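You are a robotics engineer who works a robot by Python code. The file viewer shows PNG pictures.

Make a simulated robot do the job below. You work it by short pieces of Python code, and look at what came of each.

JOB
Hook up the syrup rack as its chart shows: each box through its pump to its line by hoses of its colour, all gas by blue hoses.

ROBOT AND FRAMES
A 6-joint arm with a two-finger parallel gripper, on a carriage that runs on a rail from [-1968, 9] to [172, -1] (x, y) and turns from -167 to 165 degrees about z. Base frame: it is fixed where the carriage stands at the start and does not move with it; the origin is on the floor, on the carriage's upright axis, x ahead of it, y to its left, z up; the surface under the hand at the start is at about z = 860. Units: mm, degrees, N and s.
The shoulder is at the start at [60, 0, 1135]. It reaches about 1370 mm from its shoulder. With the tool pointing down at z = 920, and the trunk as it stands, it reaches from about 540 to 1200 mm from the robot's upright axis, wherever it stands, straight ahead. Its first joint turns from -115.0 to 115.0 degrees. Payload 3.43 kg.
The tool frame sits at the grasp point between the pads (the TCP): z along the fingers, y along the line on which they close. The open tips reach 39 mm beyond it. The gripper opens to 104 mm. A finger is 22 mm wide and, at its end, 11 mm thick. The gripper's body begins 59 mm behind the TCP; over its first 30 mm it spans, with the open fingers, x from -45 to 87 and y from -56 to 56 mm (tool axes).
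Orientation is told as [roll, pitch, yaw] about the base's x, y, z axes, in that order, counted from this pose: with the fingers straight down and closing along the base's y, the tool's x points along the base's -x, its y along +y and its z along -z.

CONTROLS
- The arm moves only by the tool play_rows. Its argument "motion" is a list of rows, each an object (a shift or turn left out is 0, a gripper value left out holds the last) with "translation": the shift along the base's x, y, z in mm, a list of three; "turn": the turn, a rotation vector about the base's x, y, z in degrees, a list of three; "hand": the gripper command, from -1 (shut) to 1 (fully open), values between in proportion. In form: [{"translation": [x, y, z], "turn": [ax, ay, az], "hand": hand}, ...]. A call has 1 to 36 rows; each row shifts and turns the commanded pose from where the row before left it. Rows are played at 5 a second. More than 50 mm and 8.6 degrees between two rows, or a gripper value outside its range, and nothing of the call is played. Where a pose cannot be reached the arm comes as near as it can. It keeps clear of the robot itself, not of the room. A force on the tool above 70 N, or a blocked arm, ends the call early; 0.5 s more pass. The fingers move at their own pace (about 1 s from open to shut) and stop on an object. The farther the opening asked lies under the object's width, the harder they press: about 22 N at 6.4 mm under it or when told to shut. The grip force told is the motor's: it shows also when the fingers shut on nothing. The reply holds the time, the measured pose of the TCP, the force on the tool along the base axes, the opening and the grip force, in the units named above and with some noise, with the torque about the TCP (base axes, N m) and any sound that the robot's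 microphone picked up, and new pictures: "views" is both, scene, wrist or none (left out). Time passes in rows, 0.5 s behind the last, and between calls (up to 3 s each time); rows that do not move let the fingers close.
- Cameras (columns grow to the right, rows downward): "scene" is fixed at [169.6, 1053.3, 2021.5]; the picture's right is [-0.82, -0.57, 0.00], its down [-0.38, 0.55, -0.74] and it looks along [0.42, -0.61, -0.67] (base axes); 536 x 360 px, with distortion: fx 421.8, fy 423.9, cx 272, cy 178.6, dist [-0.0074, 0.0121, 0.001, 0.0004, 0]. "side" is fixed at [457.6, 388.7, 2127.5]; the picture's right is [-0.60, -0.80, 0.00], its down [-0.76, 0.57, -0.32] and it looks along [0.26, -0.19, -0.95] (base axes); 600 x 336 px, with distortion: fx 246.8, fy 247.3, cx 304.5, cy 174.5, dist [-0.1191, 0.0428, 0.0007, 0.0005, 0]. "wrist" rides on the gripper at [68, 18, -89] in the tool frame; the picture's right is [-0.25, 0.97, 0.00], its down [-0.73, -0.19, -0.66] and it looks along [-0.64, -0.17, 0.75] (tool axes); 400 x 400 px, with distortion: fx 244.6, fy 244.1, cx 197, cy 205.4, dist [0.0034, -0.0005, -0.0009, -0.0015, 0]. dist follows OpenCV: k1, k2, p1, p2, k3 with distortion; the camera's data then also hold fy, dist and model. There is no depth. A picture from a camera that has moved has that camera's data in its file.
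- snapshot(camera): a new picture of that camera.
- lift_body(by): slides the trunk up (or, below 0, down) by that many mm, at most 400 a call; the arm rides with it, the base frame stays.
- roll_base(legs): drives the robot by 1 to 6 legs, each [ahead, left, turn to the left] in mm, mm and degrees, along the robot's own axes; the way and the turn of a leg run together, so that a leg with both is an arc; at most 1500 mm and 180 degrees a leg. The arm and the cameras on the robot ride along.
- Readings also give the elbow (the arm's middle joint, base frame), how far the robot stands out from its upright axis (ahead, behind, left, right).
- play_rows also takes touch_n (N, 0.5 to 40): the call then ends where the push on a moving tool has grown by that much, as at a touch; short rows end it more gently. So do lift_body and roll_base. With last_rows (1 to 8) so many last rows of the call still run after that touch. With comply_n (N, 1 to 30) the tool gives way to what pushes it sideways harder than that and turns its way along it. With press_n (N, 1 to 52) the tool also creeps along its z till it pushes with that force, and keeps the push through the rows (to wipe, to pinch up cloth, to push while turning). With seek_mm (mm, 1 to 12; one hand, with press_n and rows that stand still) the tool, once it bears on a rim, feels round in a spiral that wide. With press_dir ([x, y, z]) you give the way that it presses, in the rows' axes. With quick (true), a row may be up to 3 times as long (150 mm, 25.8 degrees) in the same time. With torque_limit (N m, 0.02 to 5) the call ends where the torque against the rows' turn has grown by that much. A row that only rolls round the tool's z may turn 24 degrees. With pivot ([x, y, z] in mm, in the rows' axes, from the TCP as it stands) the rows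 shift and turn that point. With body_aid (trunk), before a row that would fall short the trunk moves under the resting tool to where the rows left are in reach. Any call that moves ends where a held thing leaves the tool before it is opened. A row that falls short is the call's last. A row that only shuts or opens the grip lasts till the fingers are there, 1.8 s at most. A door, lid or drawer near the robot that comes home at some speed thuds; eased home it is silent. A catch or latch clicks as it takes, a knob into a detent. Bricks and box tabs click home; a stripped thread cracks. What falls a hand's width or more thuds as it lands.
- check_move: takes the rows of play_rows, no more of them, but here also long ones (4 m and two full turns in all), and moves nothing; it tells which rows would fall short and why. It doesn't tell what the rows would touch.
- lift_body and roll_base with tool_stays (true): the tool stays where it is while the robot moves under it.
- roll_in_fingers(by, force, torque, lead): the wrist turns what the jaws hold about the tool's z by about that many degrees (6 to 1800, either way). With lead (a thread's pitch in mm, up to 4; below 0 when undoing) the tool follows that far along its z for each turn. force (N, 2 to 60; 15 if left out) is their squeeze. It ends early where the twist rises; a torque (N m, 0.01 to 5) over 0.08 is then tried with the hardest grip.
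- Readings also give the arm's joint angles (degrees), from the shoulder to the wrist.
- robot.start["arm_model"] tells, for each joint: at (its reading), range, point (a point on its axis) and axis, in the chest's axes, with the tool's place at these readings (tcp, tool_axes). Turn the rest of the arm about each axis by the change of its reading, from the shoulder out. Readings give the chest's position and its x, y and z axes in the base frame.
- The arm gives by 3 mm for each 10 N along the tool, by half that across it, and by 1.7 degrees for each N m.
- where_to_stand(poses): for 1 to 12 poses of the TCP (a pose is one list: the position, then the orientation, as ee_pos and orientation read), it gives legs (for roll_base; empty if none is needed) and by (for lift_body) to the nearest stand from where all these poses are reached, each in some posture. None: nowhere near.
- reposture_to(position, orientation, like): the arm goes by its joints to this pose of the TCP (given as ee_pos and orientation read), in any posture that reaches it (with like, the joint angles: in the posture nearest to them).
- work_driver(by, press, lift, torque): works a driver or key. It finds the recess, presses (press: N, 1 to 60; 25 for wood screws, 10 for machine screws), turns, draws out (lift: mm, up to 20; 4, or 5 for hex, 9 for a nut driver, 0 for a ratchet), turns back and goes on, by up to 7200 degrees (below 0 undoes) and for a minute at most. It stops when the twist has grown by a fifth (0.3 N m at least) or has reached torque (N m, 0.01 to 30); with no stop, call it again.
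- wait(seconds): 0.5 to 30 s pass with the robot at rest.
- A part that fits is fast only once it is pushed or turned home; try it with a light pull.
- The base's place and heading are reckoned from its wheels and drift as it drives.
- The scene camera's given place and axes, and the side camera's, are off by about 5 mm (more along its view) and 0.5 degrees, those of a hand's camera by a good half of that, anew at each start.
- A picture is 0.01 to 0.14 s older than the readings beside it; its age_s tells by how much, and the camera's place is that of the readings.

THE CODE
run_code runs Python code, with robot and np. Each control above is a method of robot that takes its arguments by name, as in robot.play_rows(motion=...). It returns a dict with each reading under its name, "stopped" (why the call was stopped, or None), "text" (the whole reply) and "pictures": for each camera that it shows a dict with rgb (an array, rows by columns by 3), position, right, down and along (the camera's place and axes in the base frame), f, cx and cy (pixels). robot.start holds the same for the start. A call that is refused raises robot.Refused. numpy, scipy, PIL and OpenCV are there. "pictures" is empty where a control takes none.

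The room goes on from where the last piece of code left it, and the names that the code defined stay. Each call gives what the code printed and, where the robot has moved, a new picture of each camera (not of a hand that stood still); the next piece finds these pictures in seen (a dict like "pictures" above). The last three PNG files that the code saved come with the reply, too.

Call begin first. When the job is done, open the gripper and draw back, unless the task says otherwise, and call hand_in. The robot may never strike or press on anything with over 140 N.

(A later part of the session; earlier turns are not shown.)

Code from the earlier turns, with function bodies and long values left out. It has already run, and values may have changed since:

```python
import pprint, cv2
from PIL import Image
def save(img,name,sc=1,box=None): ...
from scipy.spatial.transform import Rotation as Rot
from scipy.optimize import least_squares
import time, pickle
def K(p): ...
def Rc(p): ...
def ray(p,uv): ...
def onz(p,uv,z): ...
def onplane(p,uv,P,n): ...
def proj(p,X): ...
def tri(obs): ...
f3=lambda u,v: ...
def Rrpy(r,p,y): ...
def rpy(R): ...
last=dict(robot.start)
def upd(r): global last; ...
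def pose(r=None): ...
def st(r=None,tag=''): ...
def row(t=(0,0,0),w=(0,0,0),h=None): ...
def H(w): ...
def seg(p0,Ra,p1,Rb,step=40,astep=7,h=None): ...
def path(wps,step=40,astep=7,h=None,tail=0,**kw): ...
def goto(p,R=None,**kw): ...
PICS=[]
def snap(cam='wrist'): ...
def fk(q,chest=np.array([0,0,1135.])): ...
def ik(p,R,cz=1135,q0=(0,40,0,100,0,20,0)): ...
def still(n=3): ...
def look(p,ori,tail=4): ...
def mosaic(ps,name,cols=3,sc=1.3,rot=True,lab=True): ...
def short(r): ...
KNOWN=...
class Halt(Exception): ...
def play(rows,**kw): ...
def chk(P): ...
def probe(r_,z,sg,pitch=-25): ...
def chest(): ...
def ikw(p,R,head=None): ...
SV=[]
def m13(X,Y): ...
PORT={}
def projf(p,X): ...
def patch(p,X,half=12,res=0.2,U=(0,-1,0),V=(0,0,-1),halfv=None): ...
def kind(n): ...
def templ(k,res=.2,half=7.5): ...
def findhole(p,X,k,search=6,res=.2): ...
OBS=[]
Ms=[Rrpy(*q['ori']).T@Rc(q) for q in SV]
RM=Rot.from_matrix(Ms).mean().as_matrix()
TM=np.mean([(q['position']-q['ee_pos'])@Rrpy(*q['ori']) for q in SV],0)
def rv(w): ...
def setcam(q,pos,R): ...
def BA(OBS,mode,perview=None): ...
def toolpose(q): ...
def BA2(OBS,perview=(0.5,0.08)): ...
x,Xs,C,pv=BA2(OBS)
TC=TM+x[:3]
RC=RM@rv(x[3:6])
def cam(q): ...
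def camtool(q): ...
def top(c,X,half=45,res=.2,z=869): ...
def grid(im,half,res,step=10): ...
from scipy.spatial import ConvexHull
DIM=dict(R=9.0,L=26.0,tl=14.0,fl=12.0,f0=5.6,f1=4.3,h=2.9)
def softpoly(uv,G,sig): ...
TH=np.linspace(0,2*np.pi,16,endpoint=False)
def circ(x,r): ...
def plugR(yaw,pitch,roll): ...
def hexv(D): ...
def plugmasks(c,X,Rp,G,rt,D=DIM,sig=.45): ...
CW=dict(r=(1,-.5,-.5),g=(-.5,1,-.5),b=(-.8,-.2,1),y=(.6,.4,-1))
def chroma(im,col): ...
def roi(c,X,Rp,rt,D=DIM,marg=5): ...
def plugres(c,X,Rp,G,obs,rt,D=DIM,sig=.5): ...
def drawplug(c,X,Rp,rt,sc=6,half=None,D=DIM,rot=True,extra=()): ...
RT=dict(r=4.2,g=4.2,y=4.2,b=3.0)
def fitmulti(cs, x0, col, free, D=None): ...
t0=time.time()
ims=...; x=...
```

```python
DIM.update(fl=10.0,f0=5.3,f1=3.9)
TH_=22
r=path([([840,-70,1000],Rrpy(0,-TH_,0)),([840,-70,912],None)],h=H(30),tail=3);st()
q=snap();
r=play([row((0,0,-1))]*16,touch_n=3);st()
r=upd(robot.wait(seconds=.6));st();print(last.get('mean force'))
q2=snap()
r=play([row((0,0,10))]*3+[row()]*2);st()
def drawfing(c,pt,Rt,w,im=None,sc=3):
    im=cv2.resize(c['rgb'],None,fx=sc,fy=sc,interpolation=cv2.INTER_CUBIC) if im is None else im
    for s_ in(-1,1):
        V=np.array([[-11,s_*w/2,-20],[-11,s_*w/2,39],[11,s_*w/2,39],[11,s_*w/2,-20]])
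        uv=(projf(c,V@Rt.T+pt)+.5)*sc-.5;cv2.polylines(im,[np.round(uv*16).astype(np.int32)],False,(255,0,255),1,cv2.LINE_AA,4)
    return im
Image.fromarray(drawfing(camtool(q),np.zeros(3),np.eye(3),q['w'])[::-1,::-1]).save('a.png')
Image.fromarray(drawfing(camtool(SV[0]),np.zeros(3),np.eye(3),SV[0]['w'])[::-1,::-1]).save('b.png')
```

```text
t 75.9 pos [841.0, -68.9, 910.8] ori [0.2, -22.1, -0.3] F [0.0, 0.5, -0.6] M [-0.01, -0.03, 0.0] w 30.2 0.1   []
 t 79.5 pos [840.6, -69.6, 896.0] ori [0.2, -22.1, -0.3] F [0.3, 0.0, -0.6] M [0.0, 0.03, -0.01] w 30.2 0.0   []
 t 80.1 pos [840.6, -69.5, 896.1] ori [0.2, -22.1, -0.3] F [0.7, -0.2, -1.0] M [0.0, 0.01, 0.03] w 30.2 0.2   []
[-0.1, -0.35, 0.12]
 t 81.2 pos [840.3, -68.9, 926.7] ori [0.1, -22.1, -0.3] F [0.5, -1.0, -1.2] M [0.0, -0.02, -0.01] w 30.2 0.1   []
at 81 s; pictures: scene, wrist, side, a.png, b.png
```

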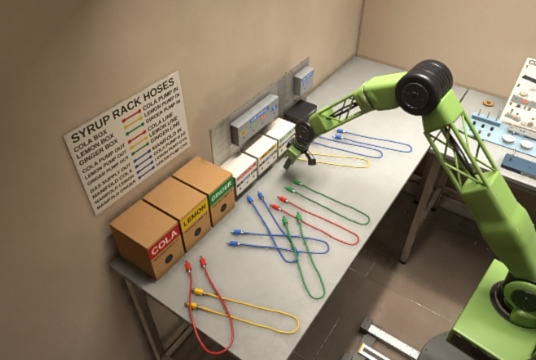

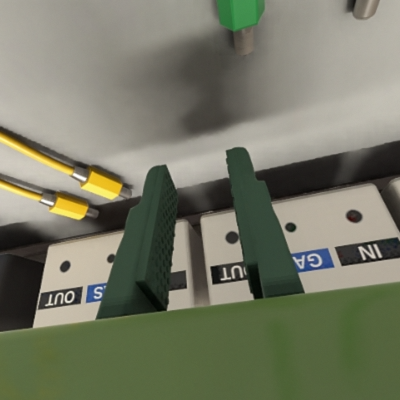

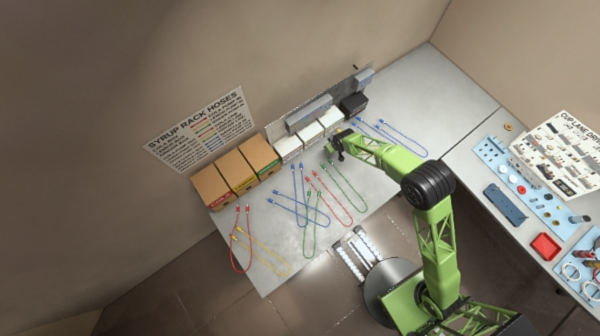

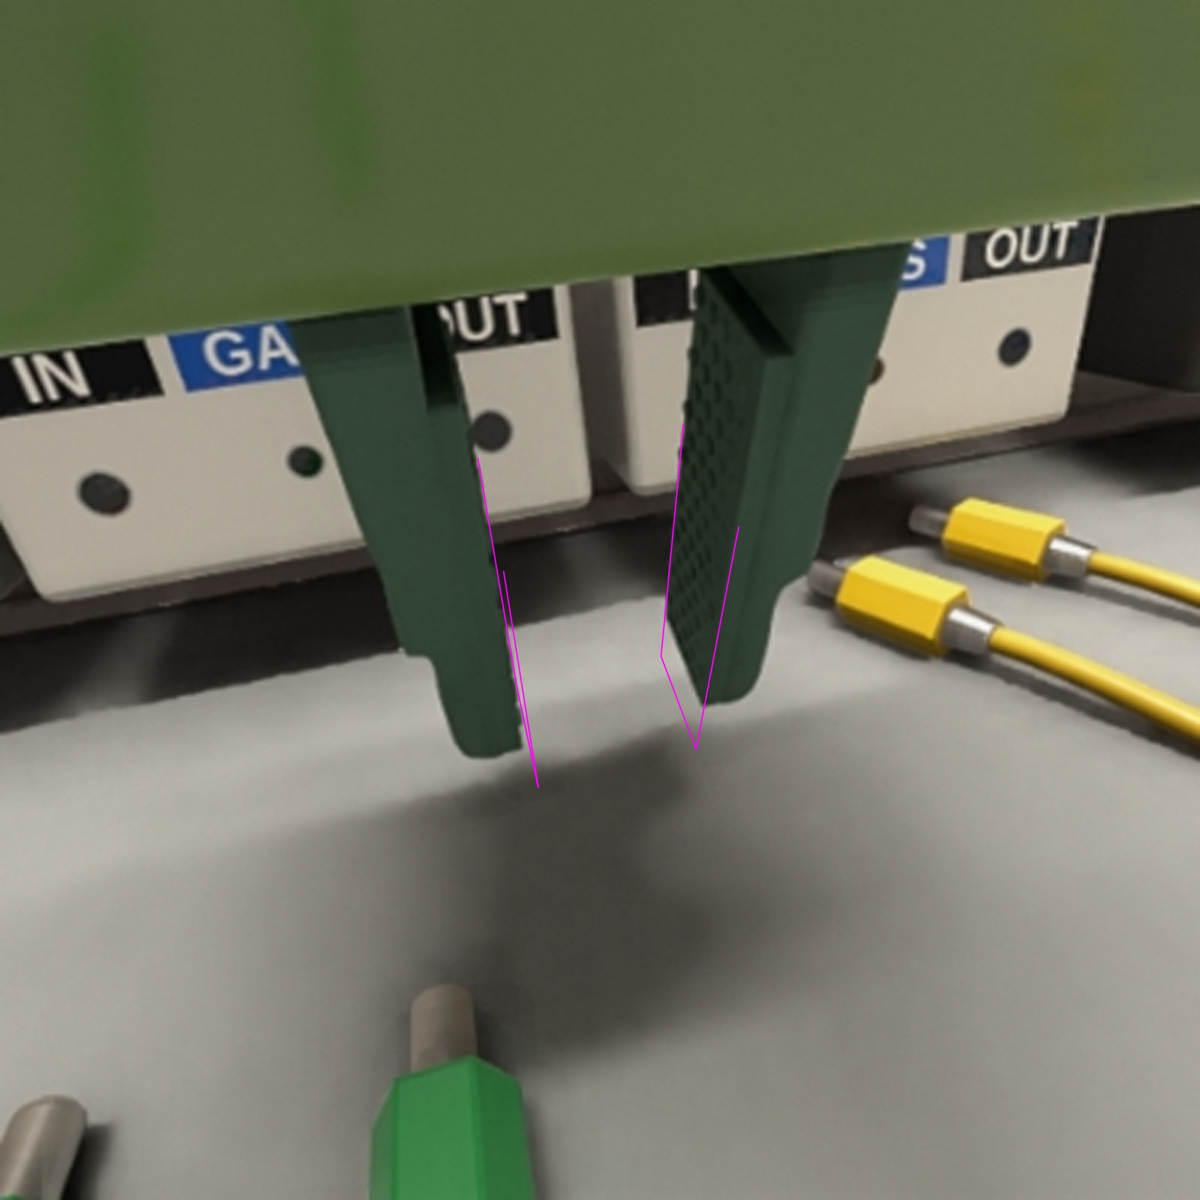

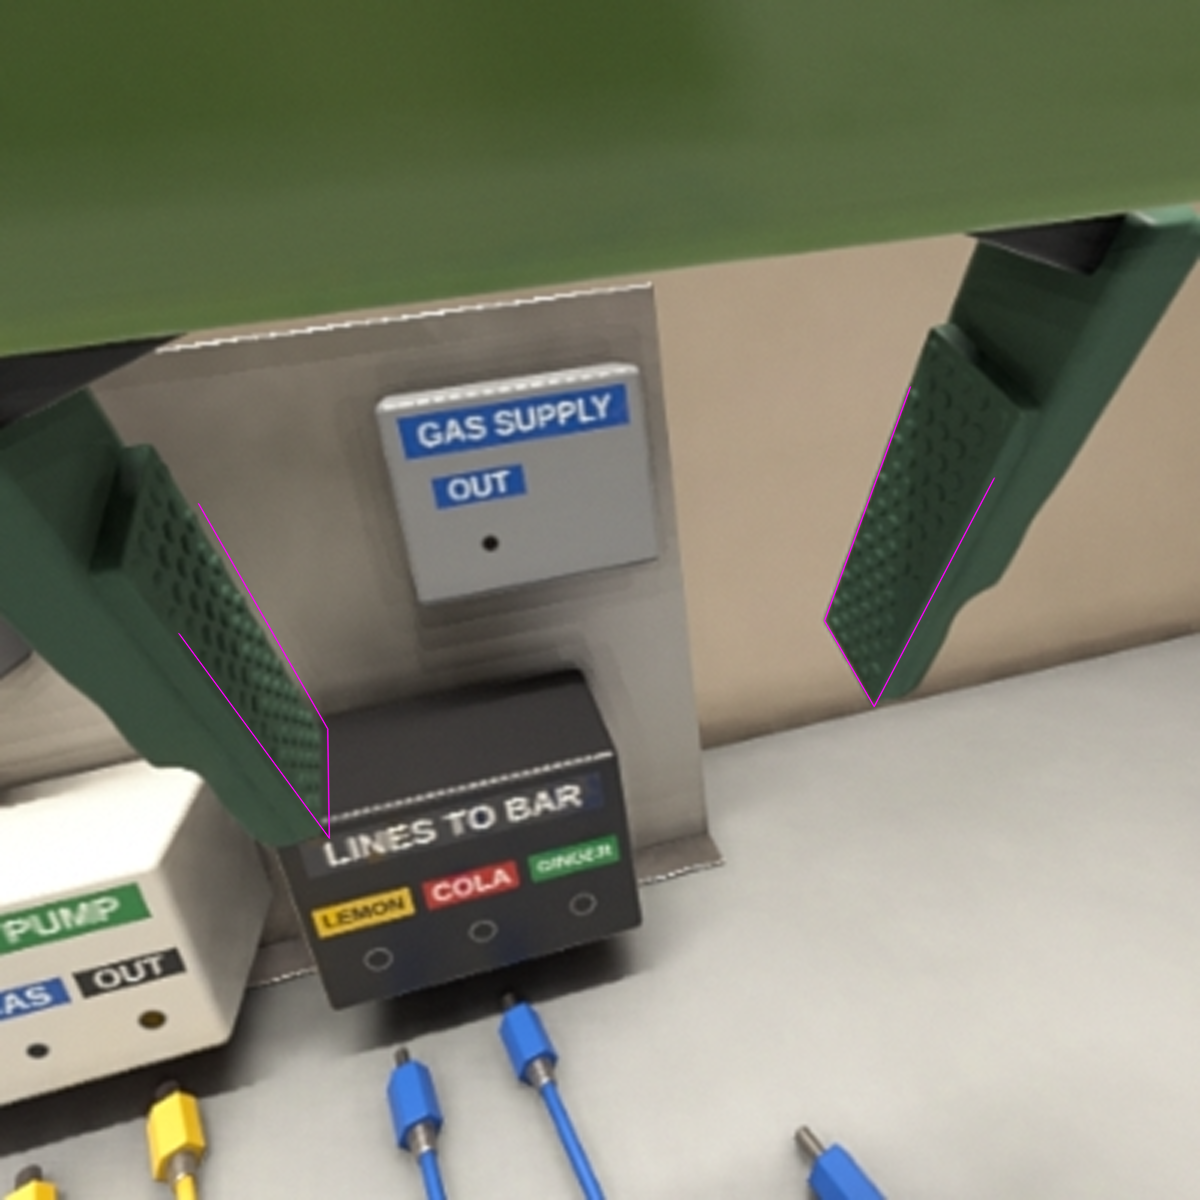

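```python
TH_=27
FQ=[]
r=goto([840,-70,915],Rrpy(0,-TH_,0),h=H(28),tail=2)
for w in (28,17):
    play([row(h=H(w)),row()]);FQ.append(snap())
    goto([840,-70,895],None,tail=1)
    r=play([row((0,0,-1))]*16,touch_n=2.5);st()
    r=upd(robot.wait(seconds=.6));st();print(last.get('mean force'))
    r=play([row((0,0,10))]*2+[row()]*2)
ims=[cv2.resize(q['rgb'][::-1,::-1][170:290,130:270],None,fx=6,fy=6,interpolation=cv2.INTER_CUBIC) for q in FQ]
for im,q in zip(ims,FQ):
    for zt,col in ((25,(255,0,255)),(30,(255,255,0))):
      for s_ in(-1,1):
        V=np.array([[-11,s_*q['w']/2,-20],[-11,s_*q['w']/2,zt],[11,s_*q['w']/2,zt],[11,s_*q['w']/2,-20]])
        uv=((399-projf(camtool(q),V))-[130,170]+.5)*6-.5;cv2.polylines(im,[np.round(uv*16).astype(np.int32)],False,col,1,cv2.LINE_AA,4)
mosaic(ims,'a.png',2,1,rot=False)
```

```text
EXTRA {'stopped in row 9': "the force on the tool changed by as much as was asked; the commanded pose now lies on the row's line, as far along as the tool got"}
 t 85.4 pos [841.6, -68.6, 887.6] ori [-0.2, -26.9, 0.2] F [-0.3, 0.3, -0.5] M [-0.01, 0.03, 0.01] w 28.3 0.1 STOP: stopped in row 9: the force on the tool changed by as much as was asked; the commanded pose now lies on the row's line, as far along as the tool got []
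 t 86.0 pos [841.6, -68.6, 887.6] ori [-0.3, -26.9, 0.2] F [-0.6, 0.7, 0.2] M [0.01, 0.02, 0.0] w 28.3 0.0   []
[0.03, 0.0, -0.01]
EXTRA {'stopped in row 13': "the force on the tool changed by as much as was asked; the commanded pose now lies on the row's line, as far along as the tool got"}
 t 91.3 pos [838.9, -70.7, 885.3] ori [-0.3, -26.9, 0.2] F [-0.5, 0.5, 0.1] M [0.0, -0.01, -0.02] w 17.3 0.1 STOP: stopped in row 13: the force on the tool changed by as much as was asked; the commanded pose now lies on the row's line, as far along as the tool got []
 t 91.9 pos [838.9, -70.7, 885.3] ori [-0.3, -26.9, 0.2] F [-0.1, -0.3, -0.1] M [-0.04, 0.03, -0.02] w 17.3 0.0   []
[-0.18, -0.03, 0.1]
at 93 s; pictures: scene, wrist, side, a.png
```

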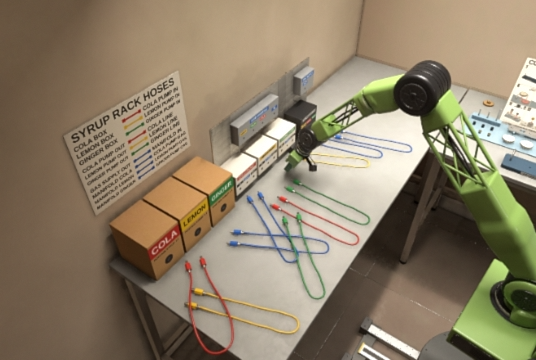

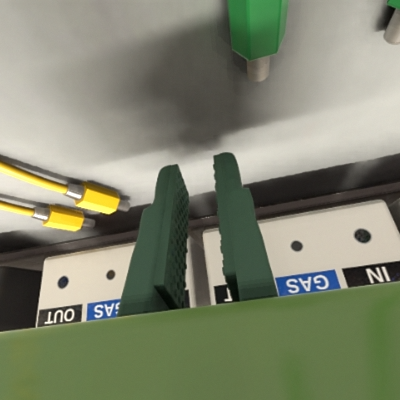

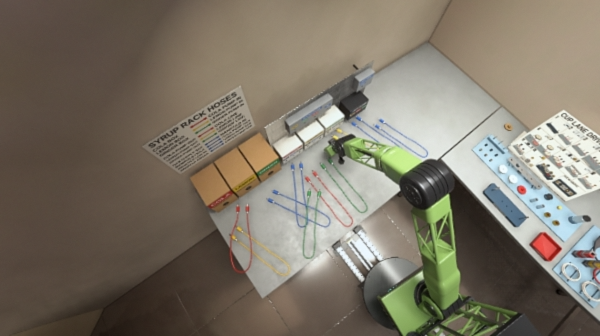

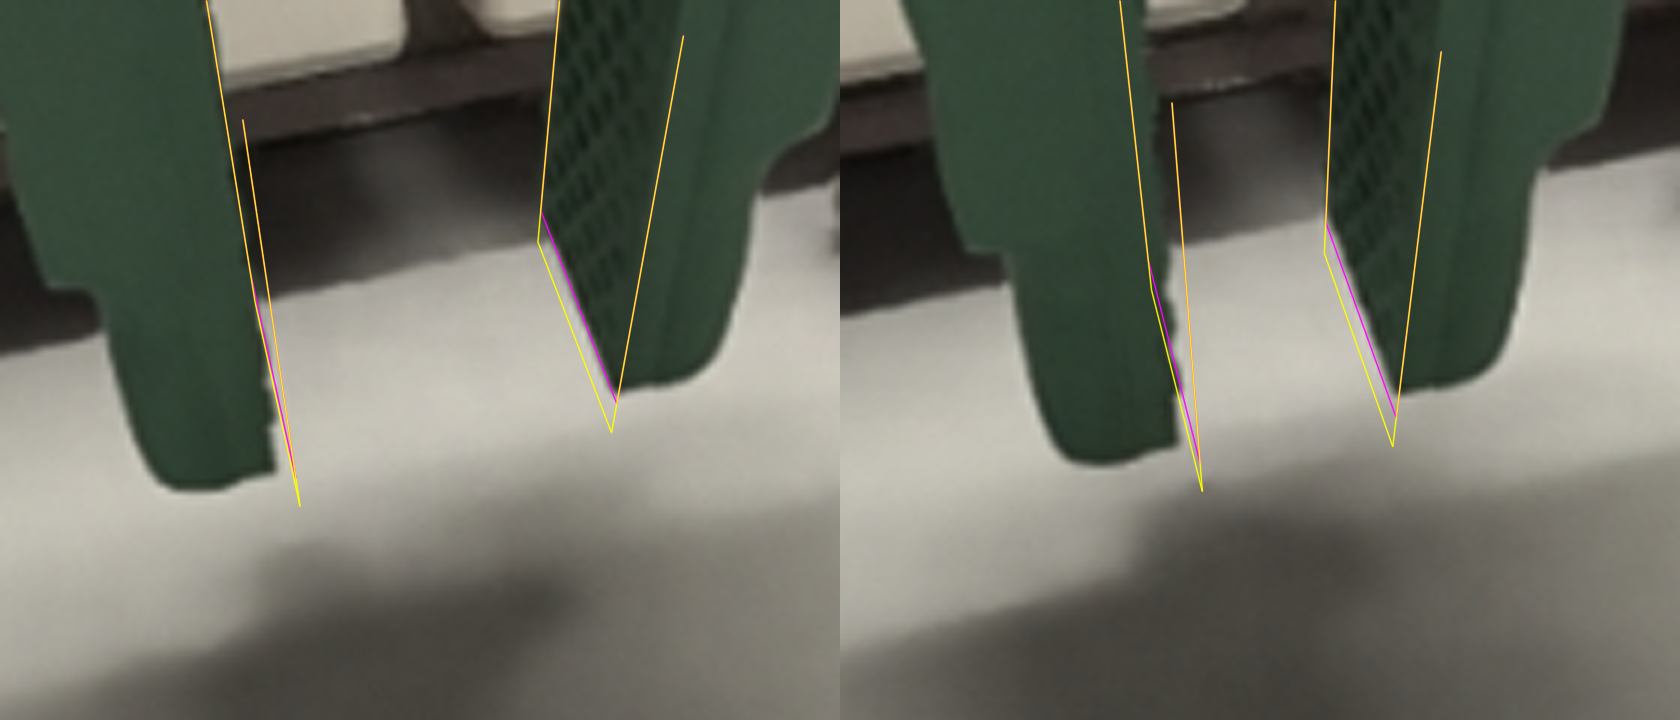

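```python
TH_=27;FWD=10.5;YC=0.8;ZP=868.0
def tipz(w): return np.interp(w,[0,17,28,104],[18.5,22.2,24.9,39])
def fingerV(w,s_):
    tz=tipz(w);y0=YC+s_*(w/2-.3)
    return np.array([[x,y,z] for x in(-11.5,11.5) for y,z in((y0,-40),(y0,tz),(y0+s_*11,tz),(y0+s_*17,-40))])
def fingermask(q,G,s_):
    return softpoly(projf(camtool(q),fingerV(q['w'],s_)),G.astype(float),.5)
def fitplug(c,x0,sd,col,stages=((10,1.6),(5,.6),(4,.5)),prior=None,rolls=None):
    x0=np.array(x0,float);sd=np.array(sd,float);prior=x0.copy() if prior is None else np.array(prior,float);ch=chroma(c['rgb'],col);rt=RT[col]
    def run(x,stages):
        x=x.copy()
        for marg,sig in stages:
            G=roi(c,x[:3],plugR(*x[3:6]),rt,DIM,marg)
            dl=fingermask(c,G,1)[1];G=G[dl>1.0];Gf=G.astype(float);fr=fingermask(c,G,-1)[0]
            ob=(cv2.GaussianBlur(ch,(0,0),2) if sig>1 else ch)[G[:,1],G[:,0]];m=max(np.percentile(ob,90),10)
            def f(z):
                y=x+z;faces,fer,tip,hose,*_=plugmasks(c,y[:3],plugR(*y[3:6]),Gf,rt,DIM,sig)
                al=np.clip(faces.sum(0)+fer+tip+hose,0,1)
                A=np.vstack([faces,hose[None],(fr*(1-al))[None],np.ones((1,len(G)))]).T
                pri=np.r_[np.full(8,m*.8),0,0];co=np.linalg.solve(A.T@A+np.eye(10),A.T@ob+pri)
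                return np.r_[(A@co-ob)/m,0.3*(y-prior)/sd]
            def jac(z):
                f0=f(z);return np.array([(f(z+.03*e)-f0)/.03 for e in np.eye(6)]).T
            s_=least_squares(f,np.zeros(6),jac=jac,loss='soft_l1',f_scale=.2,max_nfev=20,xtol=1e-3,ftol=1e-4);x+=s_.x
        return x,float(np.sqrt(np.mean(s_.fun**2)))
    best=None
    for ro in (rolls or [x0[5]]):
        xx=x0.copy();xx[5]=ro;r=run(xx,stages)
        if best is None or r[1]<best[1]: best=r
    return best
IM=[]
def show(name='a.png',cols=4):
    global IM
    if IM: mosaic([cv2.resize(i,(400,400)) for i in IM],name,min(cols,len(IM)),1,rot=False)
    IM=[]
def full(q): return np.ascontiguousarray(q['rgb'][::-1,::-1])
def seeplug(x0,col,q=None,sd=(15,15,.3,15,1,8)):
    q=q or snap();c=cam(q)
    x,e=fitplug(c,[x0[0],x0[1],ZP,x0[2],0,0],sd,col)
    IM.append(drawplug(c,x[:3],plugR(*x[3:]),RT[col]));print('plug',x,'err',round(e,3))
    return np.array([x[0],x[1],x[3]]),e
def graspxy(P,yaw):
    a=np.radians(yaw);d=np.array([np.cos(a),np.sin(a)]);l=np.array([-d[1],d[0]])
    return P[:2]-FWD*d-YC*l
def fine(p,R=None,tol=.5,n=3):
    for i in range(n):
        pp,RR=pose()
        if np.linalg.norm(pp-p)<tol and (R is None or np.degrees(Rot.from_matrix(R@RR.T).magnitude())<.5): break
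        goto(p,R,tail=2)
P=np.array([882.2,-152,24.7]);yaw=19
g=graspxy(P,yaw);Rg=Rrpy(0,-TH_,yaw)
path([([840,-70,945],None),([g[0]-20,g[1]-5,945],Rg),([g[0],g[1],920],Rg,15)],h=H(30),tail=3);st()
P,e=seeplug(P,'y');IM.append(full(PICS[-1]));show()
q=snap('scene');save(q['rgb'],'b.png',5,(230,70,400,220))
```

```text
t 95.0 pos [873.3, -155.8, 919.7] ori [0.1, -27.3, 18.9] F [-0.9, 0.5, 0.6] M [0.0, 0.01, -0.01] w 30.3 0.0   []
plug [ 884.2 -150.9  867.9   24.3   -1.7   -0.9] err 0.146
at 95 s; pictures: scene, wrist, side, a.png, b.png
```

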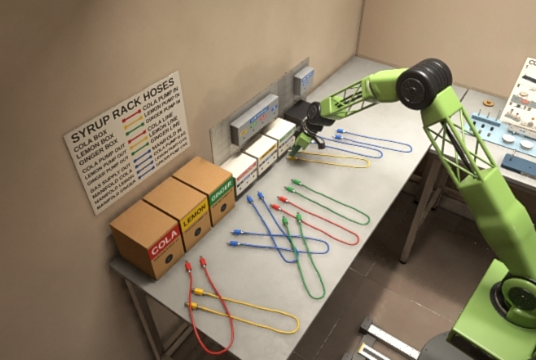

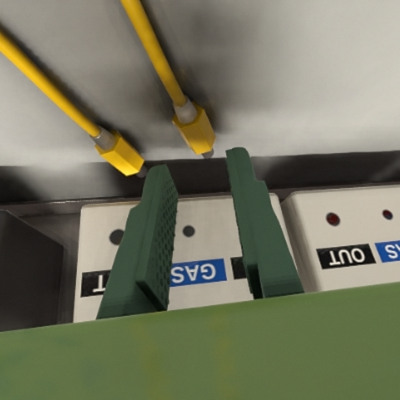

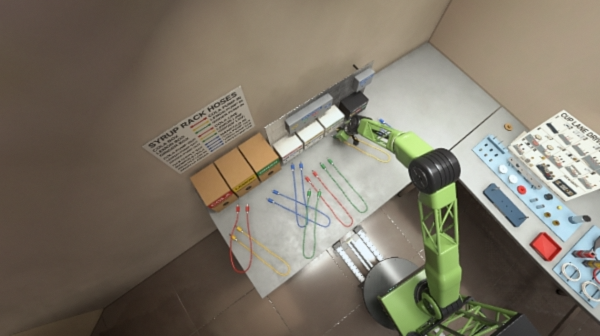

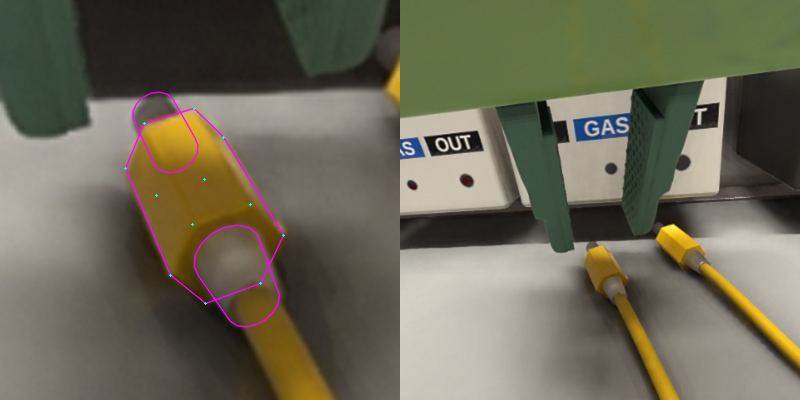

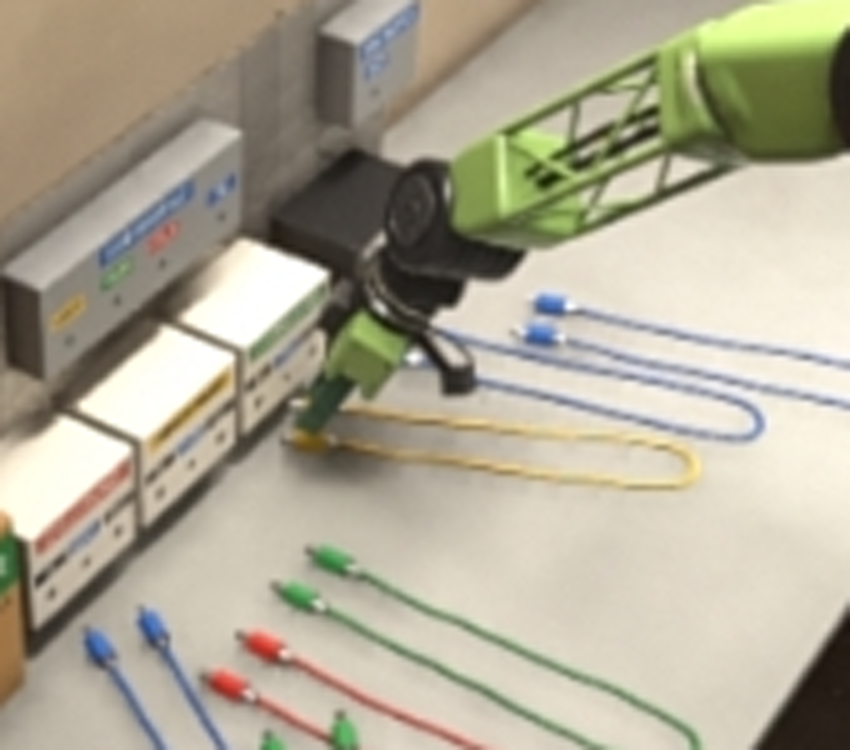

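```python
def chroma(im,col):
    im=im.astype(np.float32);return 150*(im@np.array(CW[col],np.float32))/(im.max(2)+25)
P,e=seeplug(P,'y',PICS[-2] if PICS[-1]['cam']!='wrist' else PICS[-1])
def quiet(rows,**kw):
    r=upd(robot.play_rows(motion=rows,**kw))
    ex={k:r[k] for k in r if k not in KNOWN and not k.startswith('stopped in row')}
    if ex: print('EXTRA',ex)
    if short(r): raise Halt(str(short(r)))
    return r
def grasp(P,yaw,col,w=28,refit=True):
    Rg=Rrpy(0,-TH_,yaw);g=graspxy(P,yaw);zt=860.2+tipz(w)*np.cos(np.radians(TH_))+11*np.sin(np.radians(TH_))
    p,R=pose();goto([g[0],g[1],max(p[2]-5,zt+22)],Rg,h=H(w),tail=2,step=15)
    p,R=pose();rows=seg(p,R,np.array([g[0],g[1],zt+5]),Rg,step=5)
    r=quiet(rows+[row()]*2,touch_n=4)
    if r['stopped']: st();raise Halt('touch on the way down')
    if refit:
        P2,e=seeplug(P,col,sd=(4,4,.3,6,1,8));g=graspxy(P2,yaw);p,R=pose();d=g-p[:2];print('corr',d)
        if np.linalg.norm(d)>4: d*=4/np.linalg.norm(d)
    else: d=np.zeros(2)
    r=quiet([row((d[0],d[1],-1))]+[row((0,0,-1.2))]*6,touch_n=2.5);z0=r['ee_pos'][2];print('down',z0,'touch' if r['stopped'] else 'no touch')
    dz=(tipz(w)-tipz(18))*np.cos(np.radians(TH_))-.3
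    r=quiet([row((0,0,-dz),h=H(19)),row(h=H(8)),row(),row()]);st(tag='grip')
    return r
grasp(P,yaw,'y')
IM.append(full(snap()))
r=quiet([row((-2,-1,5)),row((-4,-2,10)),row((-10,-4,20)),row((-10,-4,20)),row(),row()]);st()
RL=Rrpy(0,-TH_,0)
def camlevel(q): return setcam(q,RL@TC,RL@RC)
def inhand(col,q=None,x0=(FWD,YC,-17.5,0,0,0),sd=(4,.7,2,1.5,8,40),rolls=(0,30)):
    q=q or snap();c=camlevel(q)
    x,e=fitplug(c,x0,sd,col,stages=((7,1.2),(4,.5)),rolls=rolls)
    IM.append(drawplug(c,x[:3],plugR(*x[3:]),RT[col]));print('inhand',x,'err',round(e,3),'w',q['w'])
    return x
xh=inhand('y');IM.append(full(PICS[-1]));show(cols=3)
```

```text
plug [ 882.4 -151.3  869.1   23.9    0.3   -1.1] err 0.089
plug [ 880.8 -151.5  869.3   24.    -0.5   -2.9] err 0.087
corr [-0.5 -0.5]
down 888.2 touch
grip t 100.2 pos [871.7, -156.2, 885.9] ori [0.2, -27.5, 18.8] F [-0.5, 0.8, 2.5] M [0.03, -0.01, 0.01] w 18.4 21.0   []
 t 101.8 pos [843.1, -167.1, 942.3] ori [0.2, -27.5, 18.8] F [-0.3, 0.6, -0.1] M [0.0, -0.05, 0.03] w 18.4 20.9   []
inhand [ 13.6   0.3 -19.5  -0.3  -1.3  -1.6] err 0.105 w 18.4
at 102 s; pictures: scene, wrist, side, a.png
```

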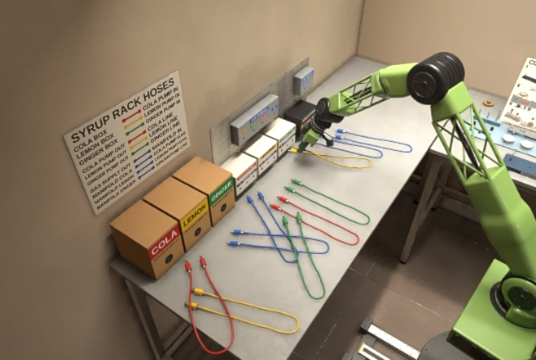

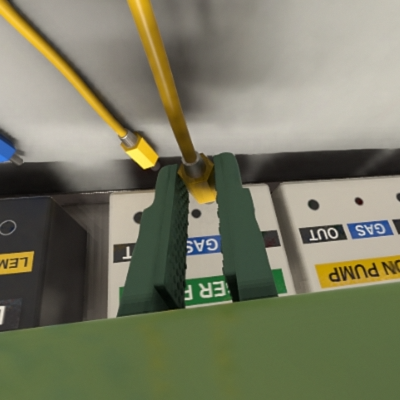

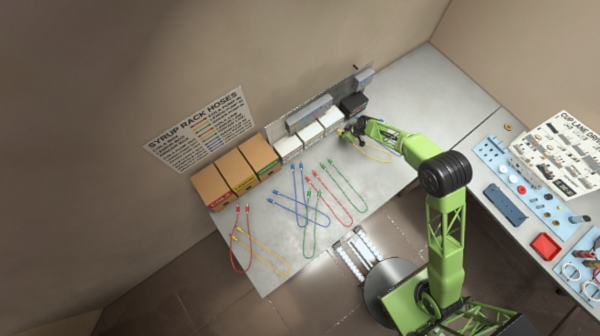

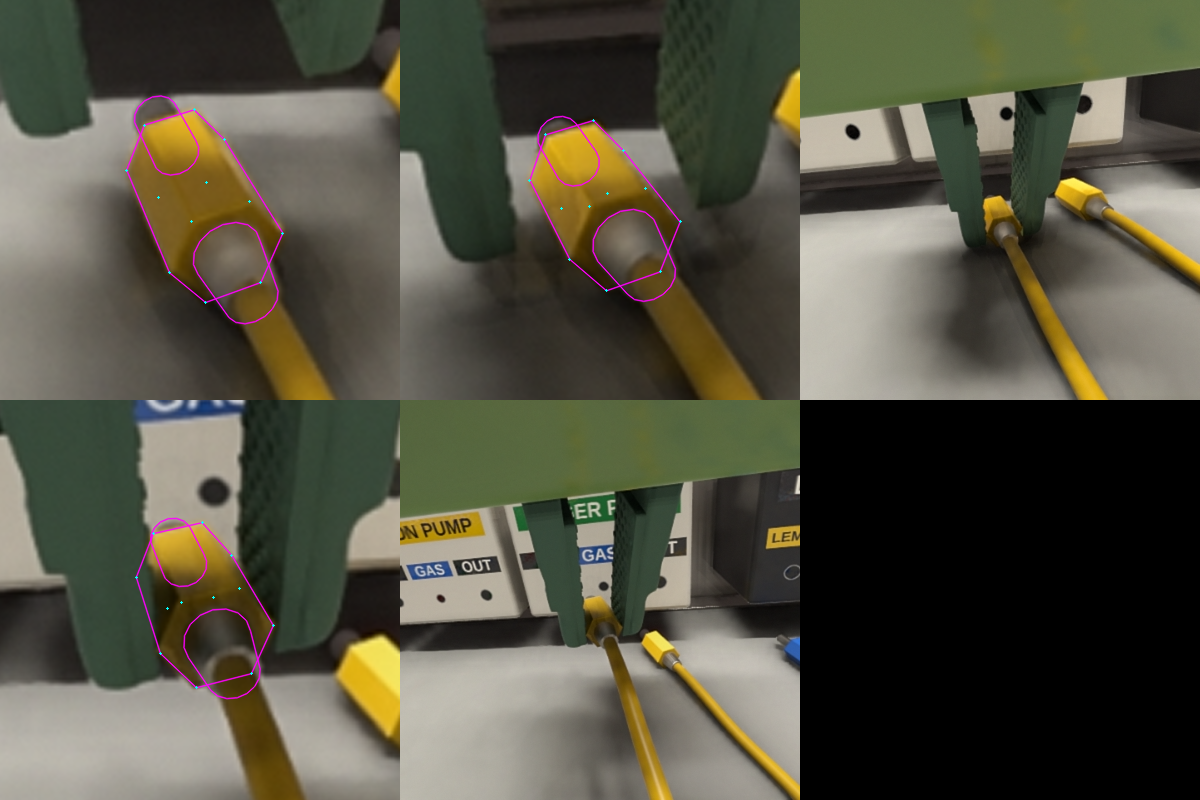

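```python
USED={}
RY=-0.2
def localize(q,names=None,sdp=1.5,sdr=.15,search=4,verbose=True):
    c=cam(q);ob=[]
    for n in (names or PORT):
        if n in USED: continue
        if np.linalg.norm(PORT[n]-c['position'])>330: continue
        uv,sc,Xh=findhole(c,PORT[n],kind(n),search)
        if uv is None or sc<(0.55 if kind(n)=='ring' else 0.93): continue
        G=uv[None]
        if min(fingermask(q,G,1)[1][0],fingermask(q,G,-1)[1][0])<5: continue
        ob.append((n,uv,sc))
    pt,Rt=toolpose(q)
    def mk(x):
        R=rv(x[3:])@Rt;p=pt+x[:3];return p,R,setcam(q,p+R@TC,R@RC)
    def f(x):
        c=mk(x)[2];return np.concatenate([(projf(c,PORT[n])-uv)/(.2 if kind(n)=='ring' else .1) for n,uv,sc in ob]+[x[:3]/sdp,x[3:]/sdr])
    s_=least_squares(f,np.zeros(6),loss='soft_l1',f_scale=2)
    if verbose: print('loc',[n for n,_,_ in ob],'d',np.round(s_.x,2).tolist(),'res',round(float(np.abs(s_.fun[:-6]).max()),1) if ob else None)
    return mk(s_.x)+(len(ob),)
def ontable(xh,zrel):
    o=RL@TC;d=xh[:3]-o;x=xh.copy();x[:3]=o+d*(zrel-o[2])/d[2];return x
def tiptool(xh):
    Rp=plugR(*xh[3:6]);return RL.T@(xh[:3]+Rp@np.array([27.,0,0])),RL.T@Rp[:,0]
def portring(n,r=None):
    r=r or (3.5 if kind(n)=='gas' else 4.8);a=np.linspace(0,2*np.pi,24)
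    return PORT[n]+np.c_[0*a,r*np.cos(a),r*np.sin(a)]
def aim(n,xh,col,draw=True):
    q=snap();p,R,c,k=localize(q);tt,ax=tiptool(xh);tip=p+R@tt;e=tip-PORT[n];a=R@ax
    print('tip-port',e,'axis yaw/pitch',np.degrees([np.arctan2(a[1],a[0]),np.arcsin(a[2])]))
    if draw: IM.append(drawplug(c,p+R@RL.T@xh[:3],R@RL.T@plugR(*xh[3:]),RT[col],extra=[portring(n)],half=60))
    return e,k
xh=ontable(xh,-17.9);xh[3]=0;xh[4]=0;print(xh)
Ri=Rrpy(0,-TH_,RY)
tt,ax=tiptool(xh)
pre=PORT['lOUT']-Ri@tt+[-22,0,0];print(pre)
path([([835,-110,955],Ri),(pre+[-10,0,10],Ri),(pre,Ri,10)],tail=3,step=25);st()
x2=inhand('y');print(ontable(x2,-17.9))
e,k=aim('lOUT',xh,'y');IM.append(full(PICS[-1]));show()
```

```text
[ 10.6   0.7 -17.9   0.    0.   -1.6]
[855.2 -61.4 936.7]
 t 104.1 pos [856.1, -60.1, 936.7] ori [0.0, -26.8, 0.0] F [-0.5, 0.0, -0.6] M [0.01, -0.01, 0.03] w 18.4 20.7   []
inhand [ 12.5   0.5 -18.9  -0.3  -0.5  -1.1] err 0.113 w 18.4
[ 10.7   0.8 -17.9  -0.3  -0.5  -1.1]
loc ['lIN', 'lGAS', 'gGAS', 'gOUT'] d [-0.1, -0.52, -0.51, -0.0, 0.01, 0.01] res 0.3
tip-port [-20.8   0.9  -0.5] axis yaw/pitch [ 0.  -0.2]
at 104 s; pictures: scene, wrist, side, a.png
```

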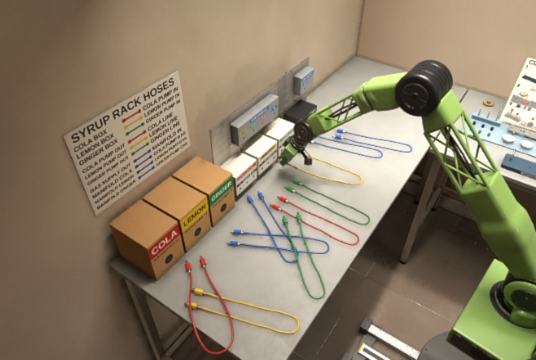

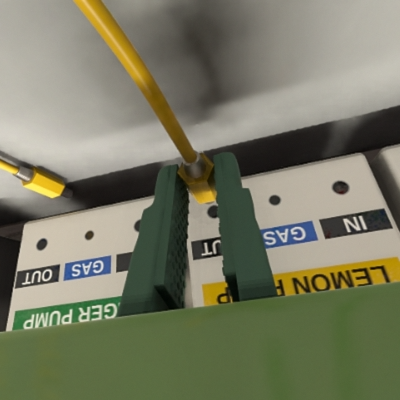

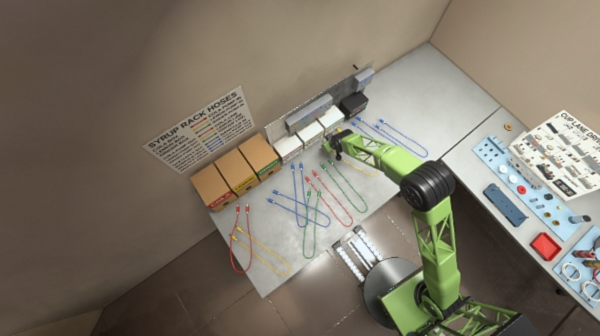

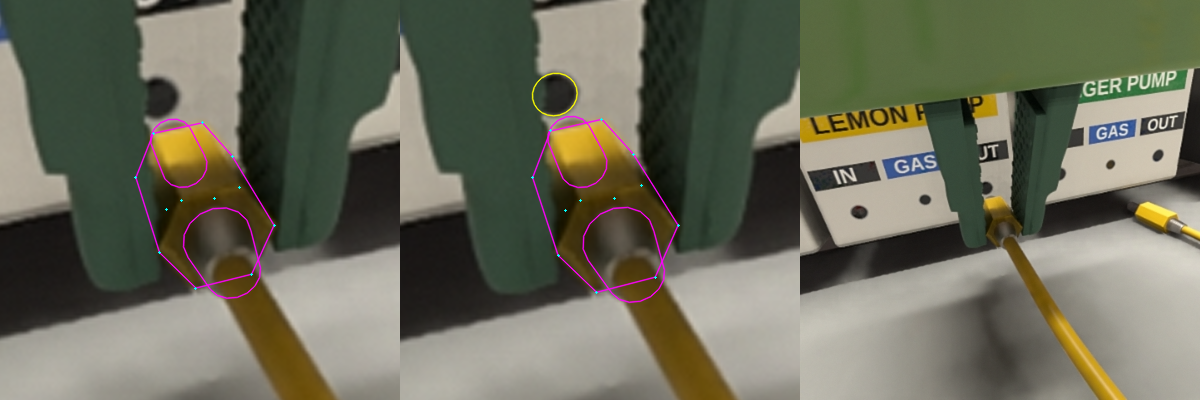

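```python
DIM.update(fl=8.5)
r=quiet([row((8,-e[1],-e[2])),row((8,0,0)),row(),row()]);st()
e,k=aim('lOUT',xh,'y')
r=quiet([row((0,-e[1],-e[2])),row(),row()]);st()
x_face=last['ee_pos'][0]-e[0]
for i in range(10):
    r=quiet([row((1,0,0)),row((1,0,0)),row(),row(),row()]);print(round(r['ee_pos'][0]-x_face,1),r['ee_pos'],r.get('mean force'),r['moment'])
    if r['mean force'][0]<-6: break
x2=inhand('y');e,k=aim('lOUT',xh,'y');show()
```

```text
t 105.1 pos [872.1, -62.6, 936.4] ori [0.0, -26.6, 0.0] F [0.3, 0.1, -0.3] M [0.01, -0.06, -0.01] w 18.4 20.9   []
loc ['lIN', 'lGAS', 'gIN', 'gGAS', 'gOUT'] d [-0.36, 0.68, 0.28, -0.08, -0.0, -0.05] res 3.3
tip-port [-5.  -0.1 -0.2] axis yaw/pitch [-0.1 -0.3]
 t 105.8 pos [872.0, -62.6, 936.6] ori [-0.1, -26.8, 0.0] F [-1.1, -0.2, 0.4] M [-0.01, -0.01, 0.02] w 18.4 20.6   []
-2.4 [874.6, -62.0, 935.7] [-0.04, -0.09, -0.23] [-0.01, -0.01, -0.01]
0.1 [877.1, -62.1, 936.3] [-2.06, -0.84, -0.39] [-0.01, 0.1, 0.02]
0.8 [877.8, -62.3, 936.6] [-6.43, 1.4, 1.88] [0.0, 0.03, 0.09]
inhand [ 11.9   0.7 -18.5   0.7  -2.7  -2. ] err 0.114 w 18.4
loc ['lIN', 'lGAS', 'gIN', 'gGAS', 'gOUT'] d [-0.12, 0.22, 0.48, -0.05, -0.0, -0.02] res 0.4
tip-port [ 0.2 -0.2  0.2] axis yaw/pitch [ 0.1 -0.4]
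at 109 s; pictures: scene, wrist, side, a.png
```

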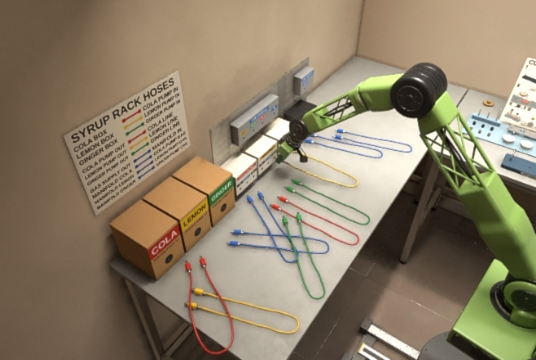

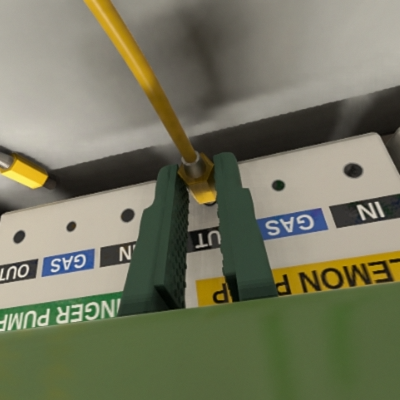

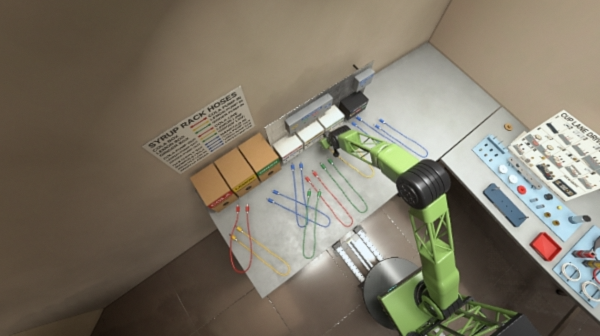

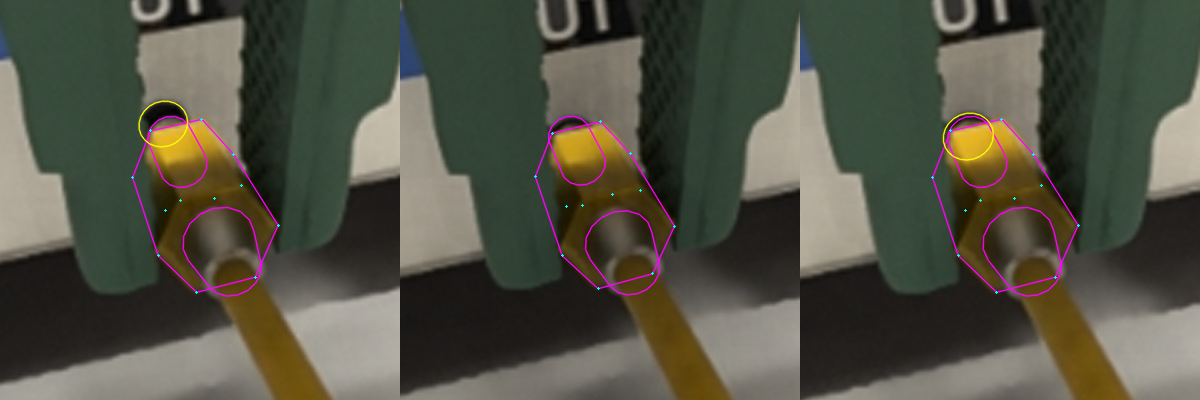

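```python
r=quiet([row()]*10,press_n=15,press_dir=[1,0,0],seek_mm=3);print(r['text']);print(r['ee_pos'][0]-x_face)
x2=inhand('y');e,k=aim('lOUT',xh,'y');show()
```

```text
EXTRA {'the tool went since the first touch': [13.2, 1.0, 1.6], 'heard': 'snap'}
clock: 113.0
ee_pos: [891.4, -61.4, 938.8]
orientation: [-0.6, -24.9, -0.6]
wrist_force: [-1.6, -1.0, 1.2]
mean force: [-7.84, 0.41, 0.99]
moment: [0.02, -0.12, -0.01]
grip_width: 18.4
grasp_force: 21.2
joint angles: [-3.8, 42.1, 0.0, 88.8, 1.0, 24.3, -3.3]
elbow: [425.0, -35.2, 1399.0]
joints allow a turn about the tool's z of: [170.0, -170.0]
the tool went since the first touch: [13.2, 1.0, 1.6]
trunk travel left (down, up): [-534.0, 456.0]
robot x, y, heading: [-131.5, -3.0, -7.1]
stands out: [1044.0, 2067.0, 390.0, 378.0]
chest position: [-132.9, 1.4, 918.5]
chest axes: [[0.9924, -0.123, 0.0001], [0.123, 0.9924, 0.0], [-0.0001, 0.0, 1.0]]
heard: snap
stopped in row 10: it sank and bears again, or is held from two sides; the commanded pose is now the measured one
14.36001443491341
inhand [ 12.4   0.4 -18.7   0.8  -3.3  -1.7] err 0.105 w 18.4
loc ['lIN', 'lGAS', 'gIN', 'gGAS'] d [-0.69, 0.25, -0.36, -0.06, 0.0, -0.05] res 0.2
tip-port [12.8 -0.   0.6] axis yaw/pitch [-0.9 -2.1]
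at 113 s; pictures: scene, wrist, side, a.png
```

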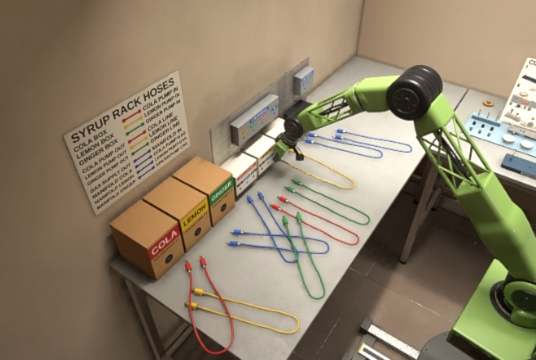

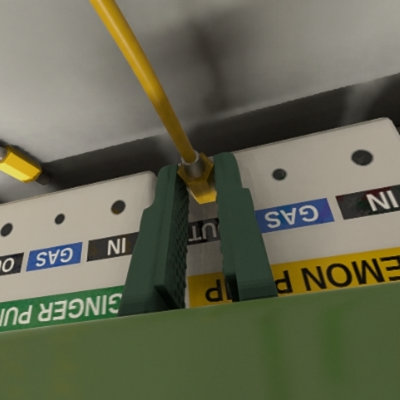

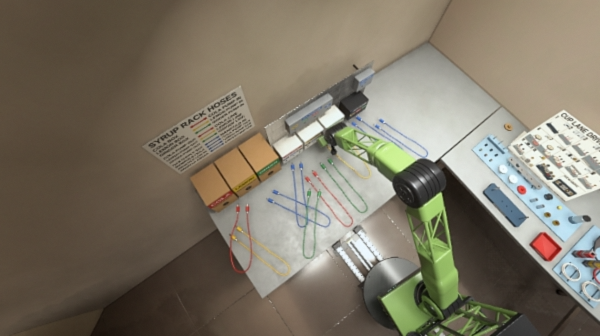

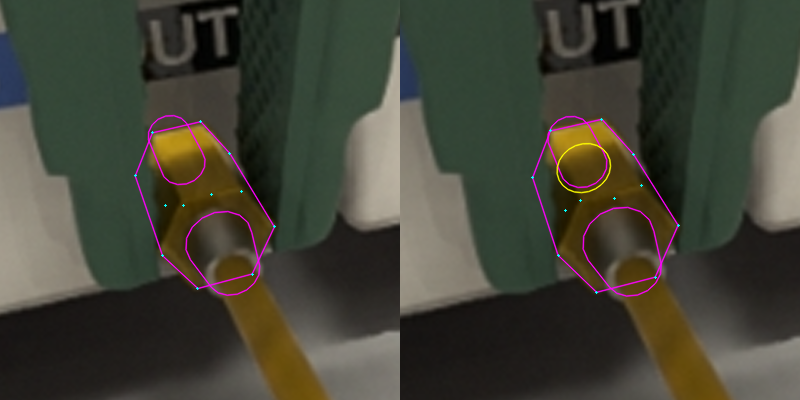

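```python
def pulltest():
    x0=last['ee_pos'][0]
    r=quiet([row((-1.3,0,0)),row((-1.2,0,0)),row(),row(),row()]);F=r['mean force'];dx=r['ee_pos'][0]-x0
    print('pull: F',F,'dx',round(dx,1))
    r=quiet([row((2.2,0,0)),row(),row()]);print('back',r['ee_pos'],r['mean force'])
    return F[0]>2.0
print(pulltest())
def release(w=26,up=45):
    quiet([row(h=H(w)),row()])
    r=quiet([row((-2,0,4)),row((-3,0,8)),row((-5,0,12))],touch_n=6)
    if r['stopped']: st();raise Halt('touch on release')
    quiet([row((-15,0,up/2)),row((-25,0,up/2)),row(),row()])
release();st();USED['lOUT']='y'
q=snap();save(full(q),'a.png',2.5)
```

```text
pull: F [5.1, -1.49, 2.52] dx -0.1
back [891.4, -61.4, 938.9] [-0.87, -0.27, 0.58]
True
 t 118.2 pos [843.6, -61.6, 1007.3] ori [-0.7, -24.9, -0.5] F [0.3, 0.5, 0.6] M [-0.03, 0.02, 0.04] w 25.7 0.1   []
at 118 s; pictures: scene, wrist, side, a.png
```

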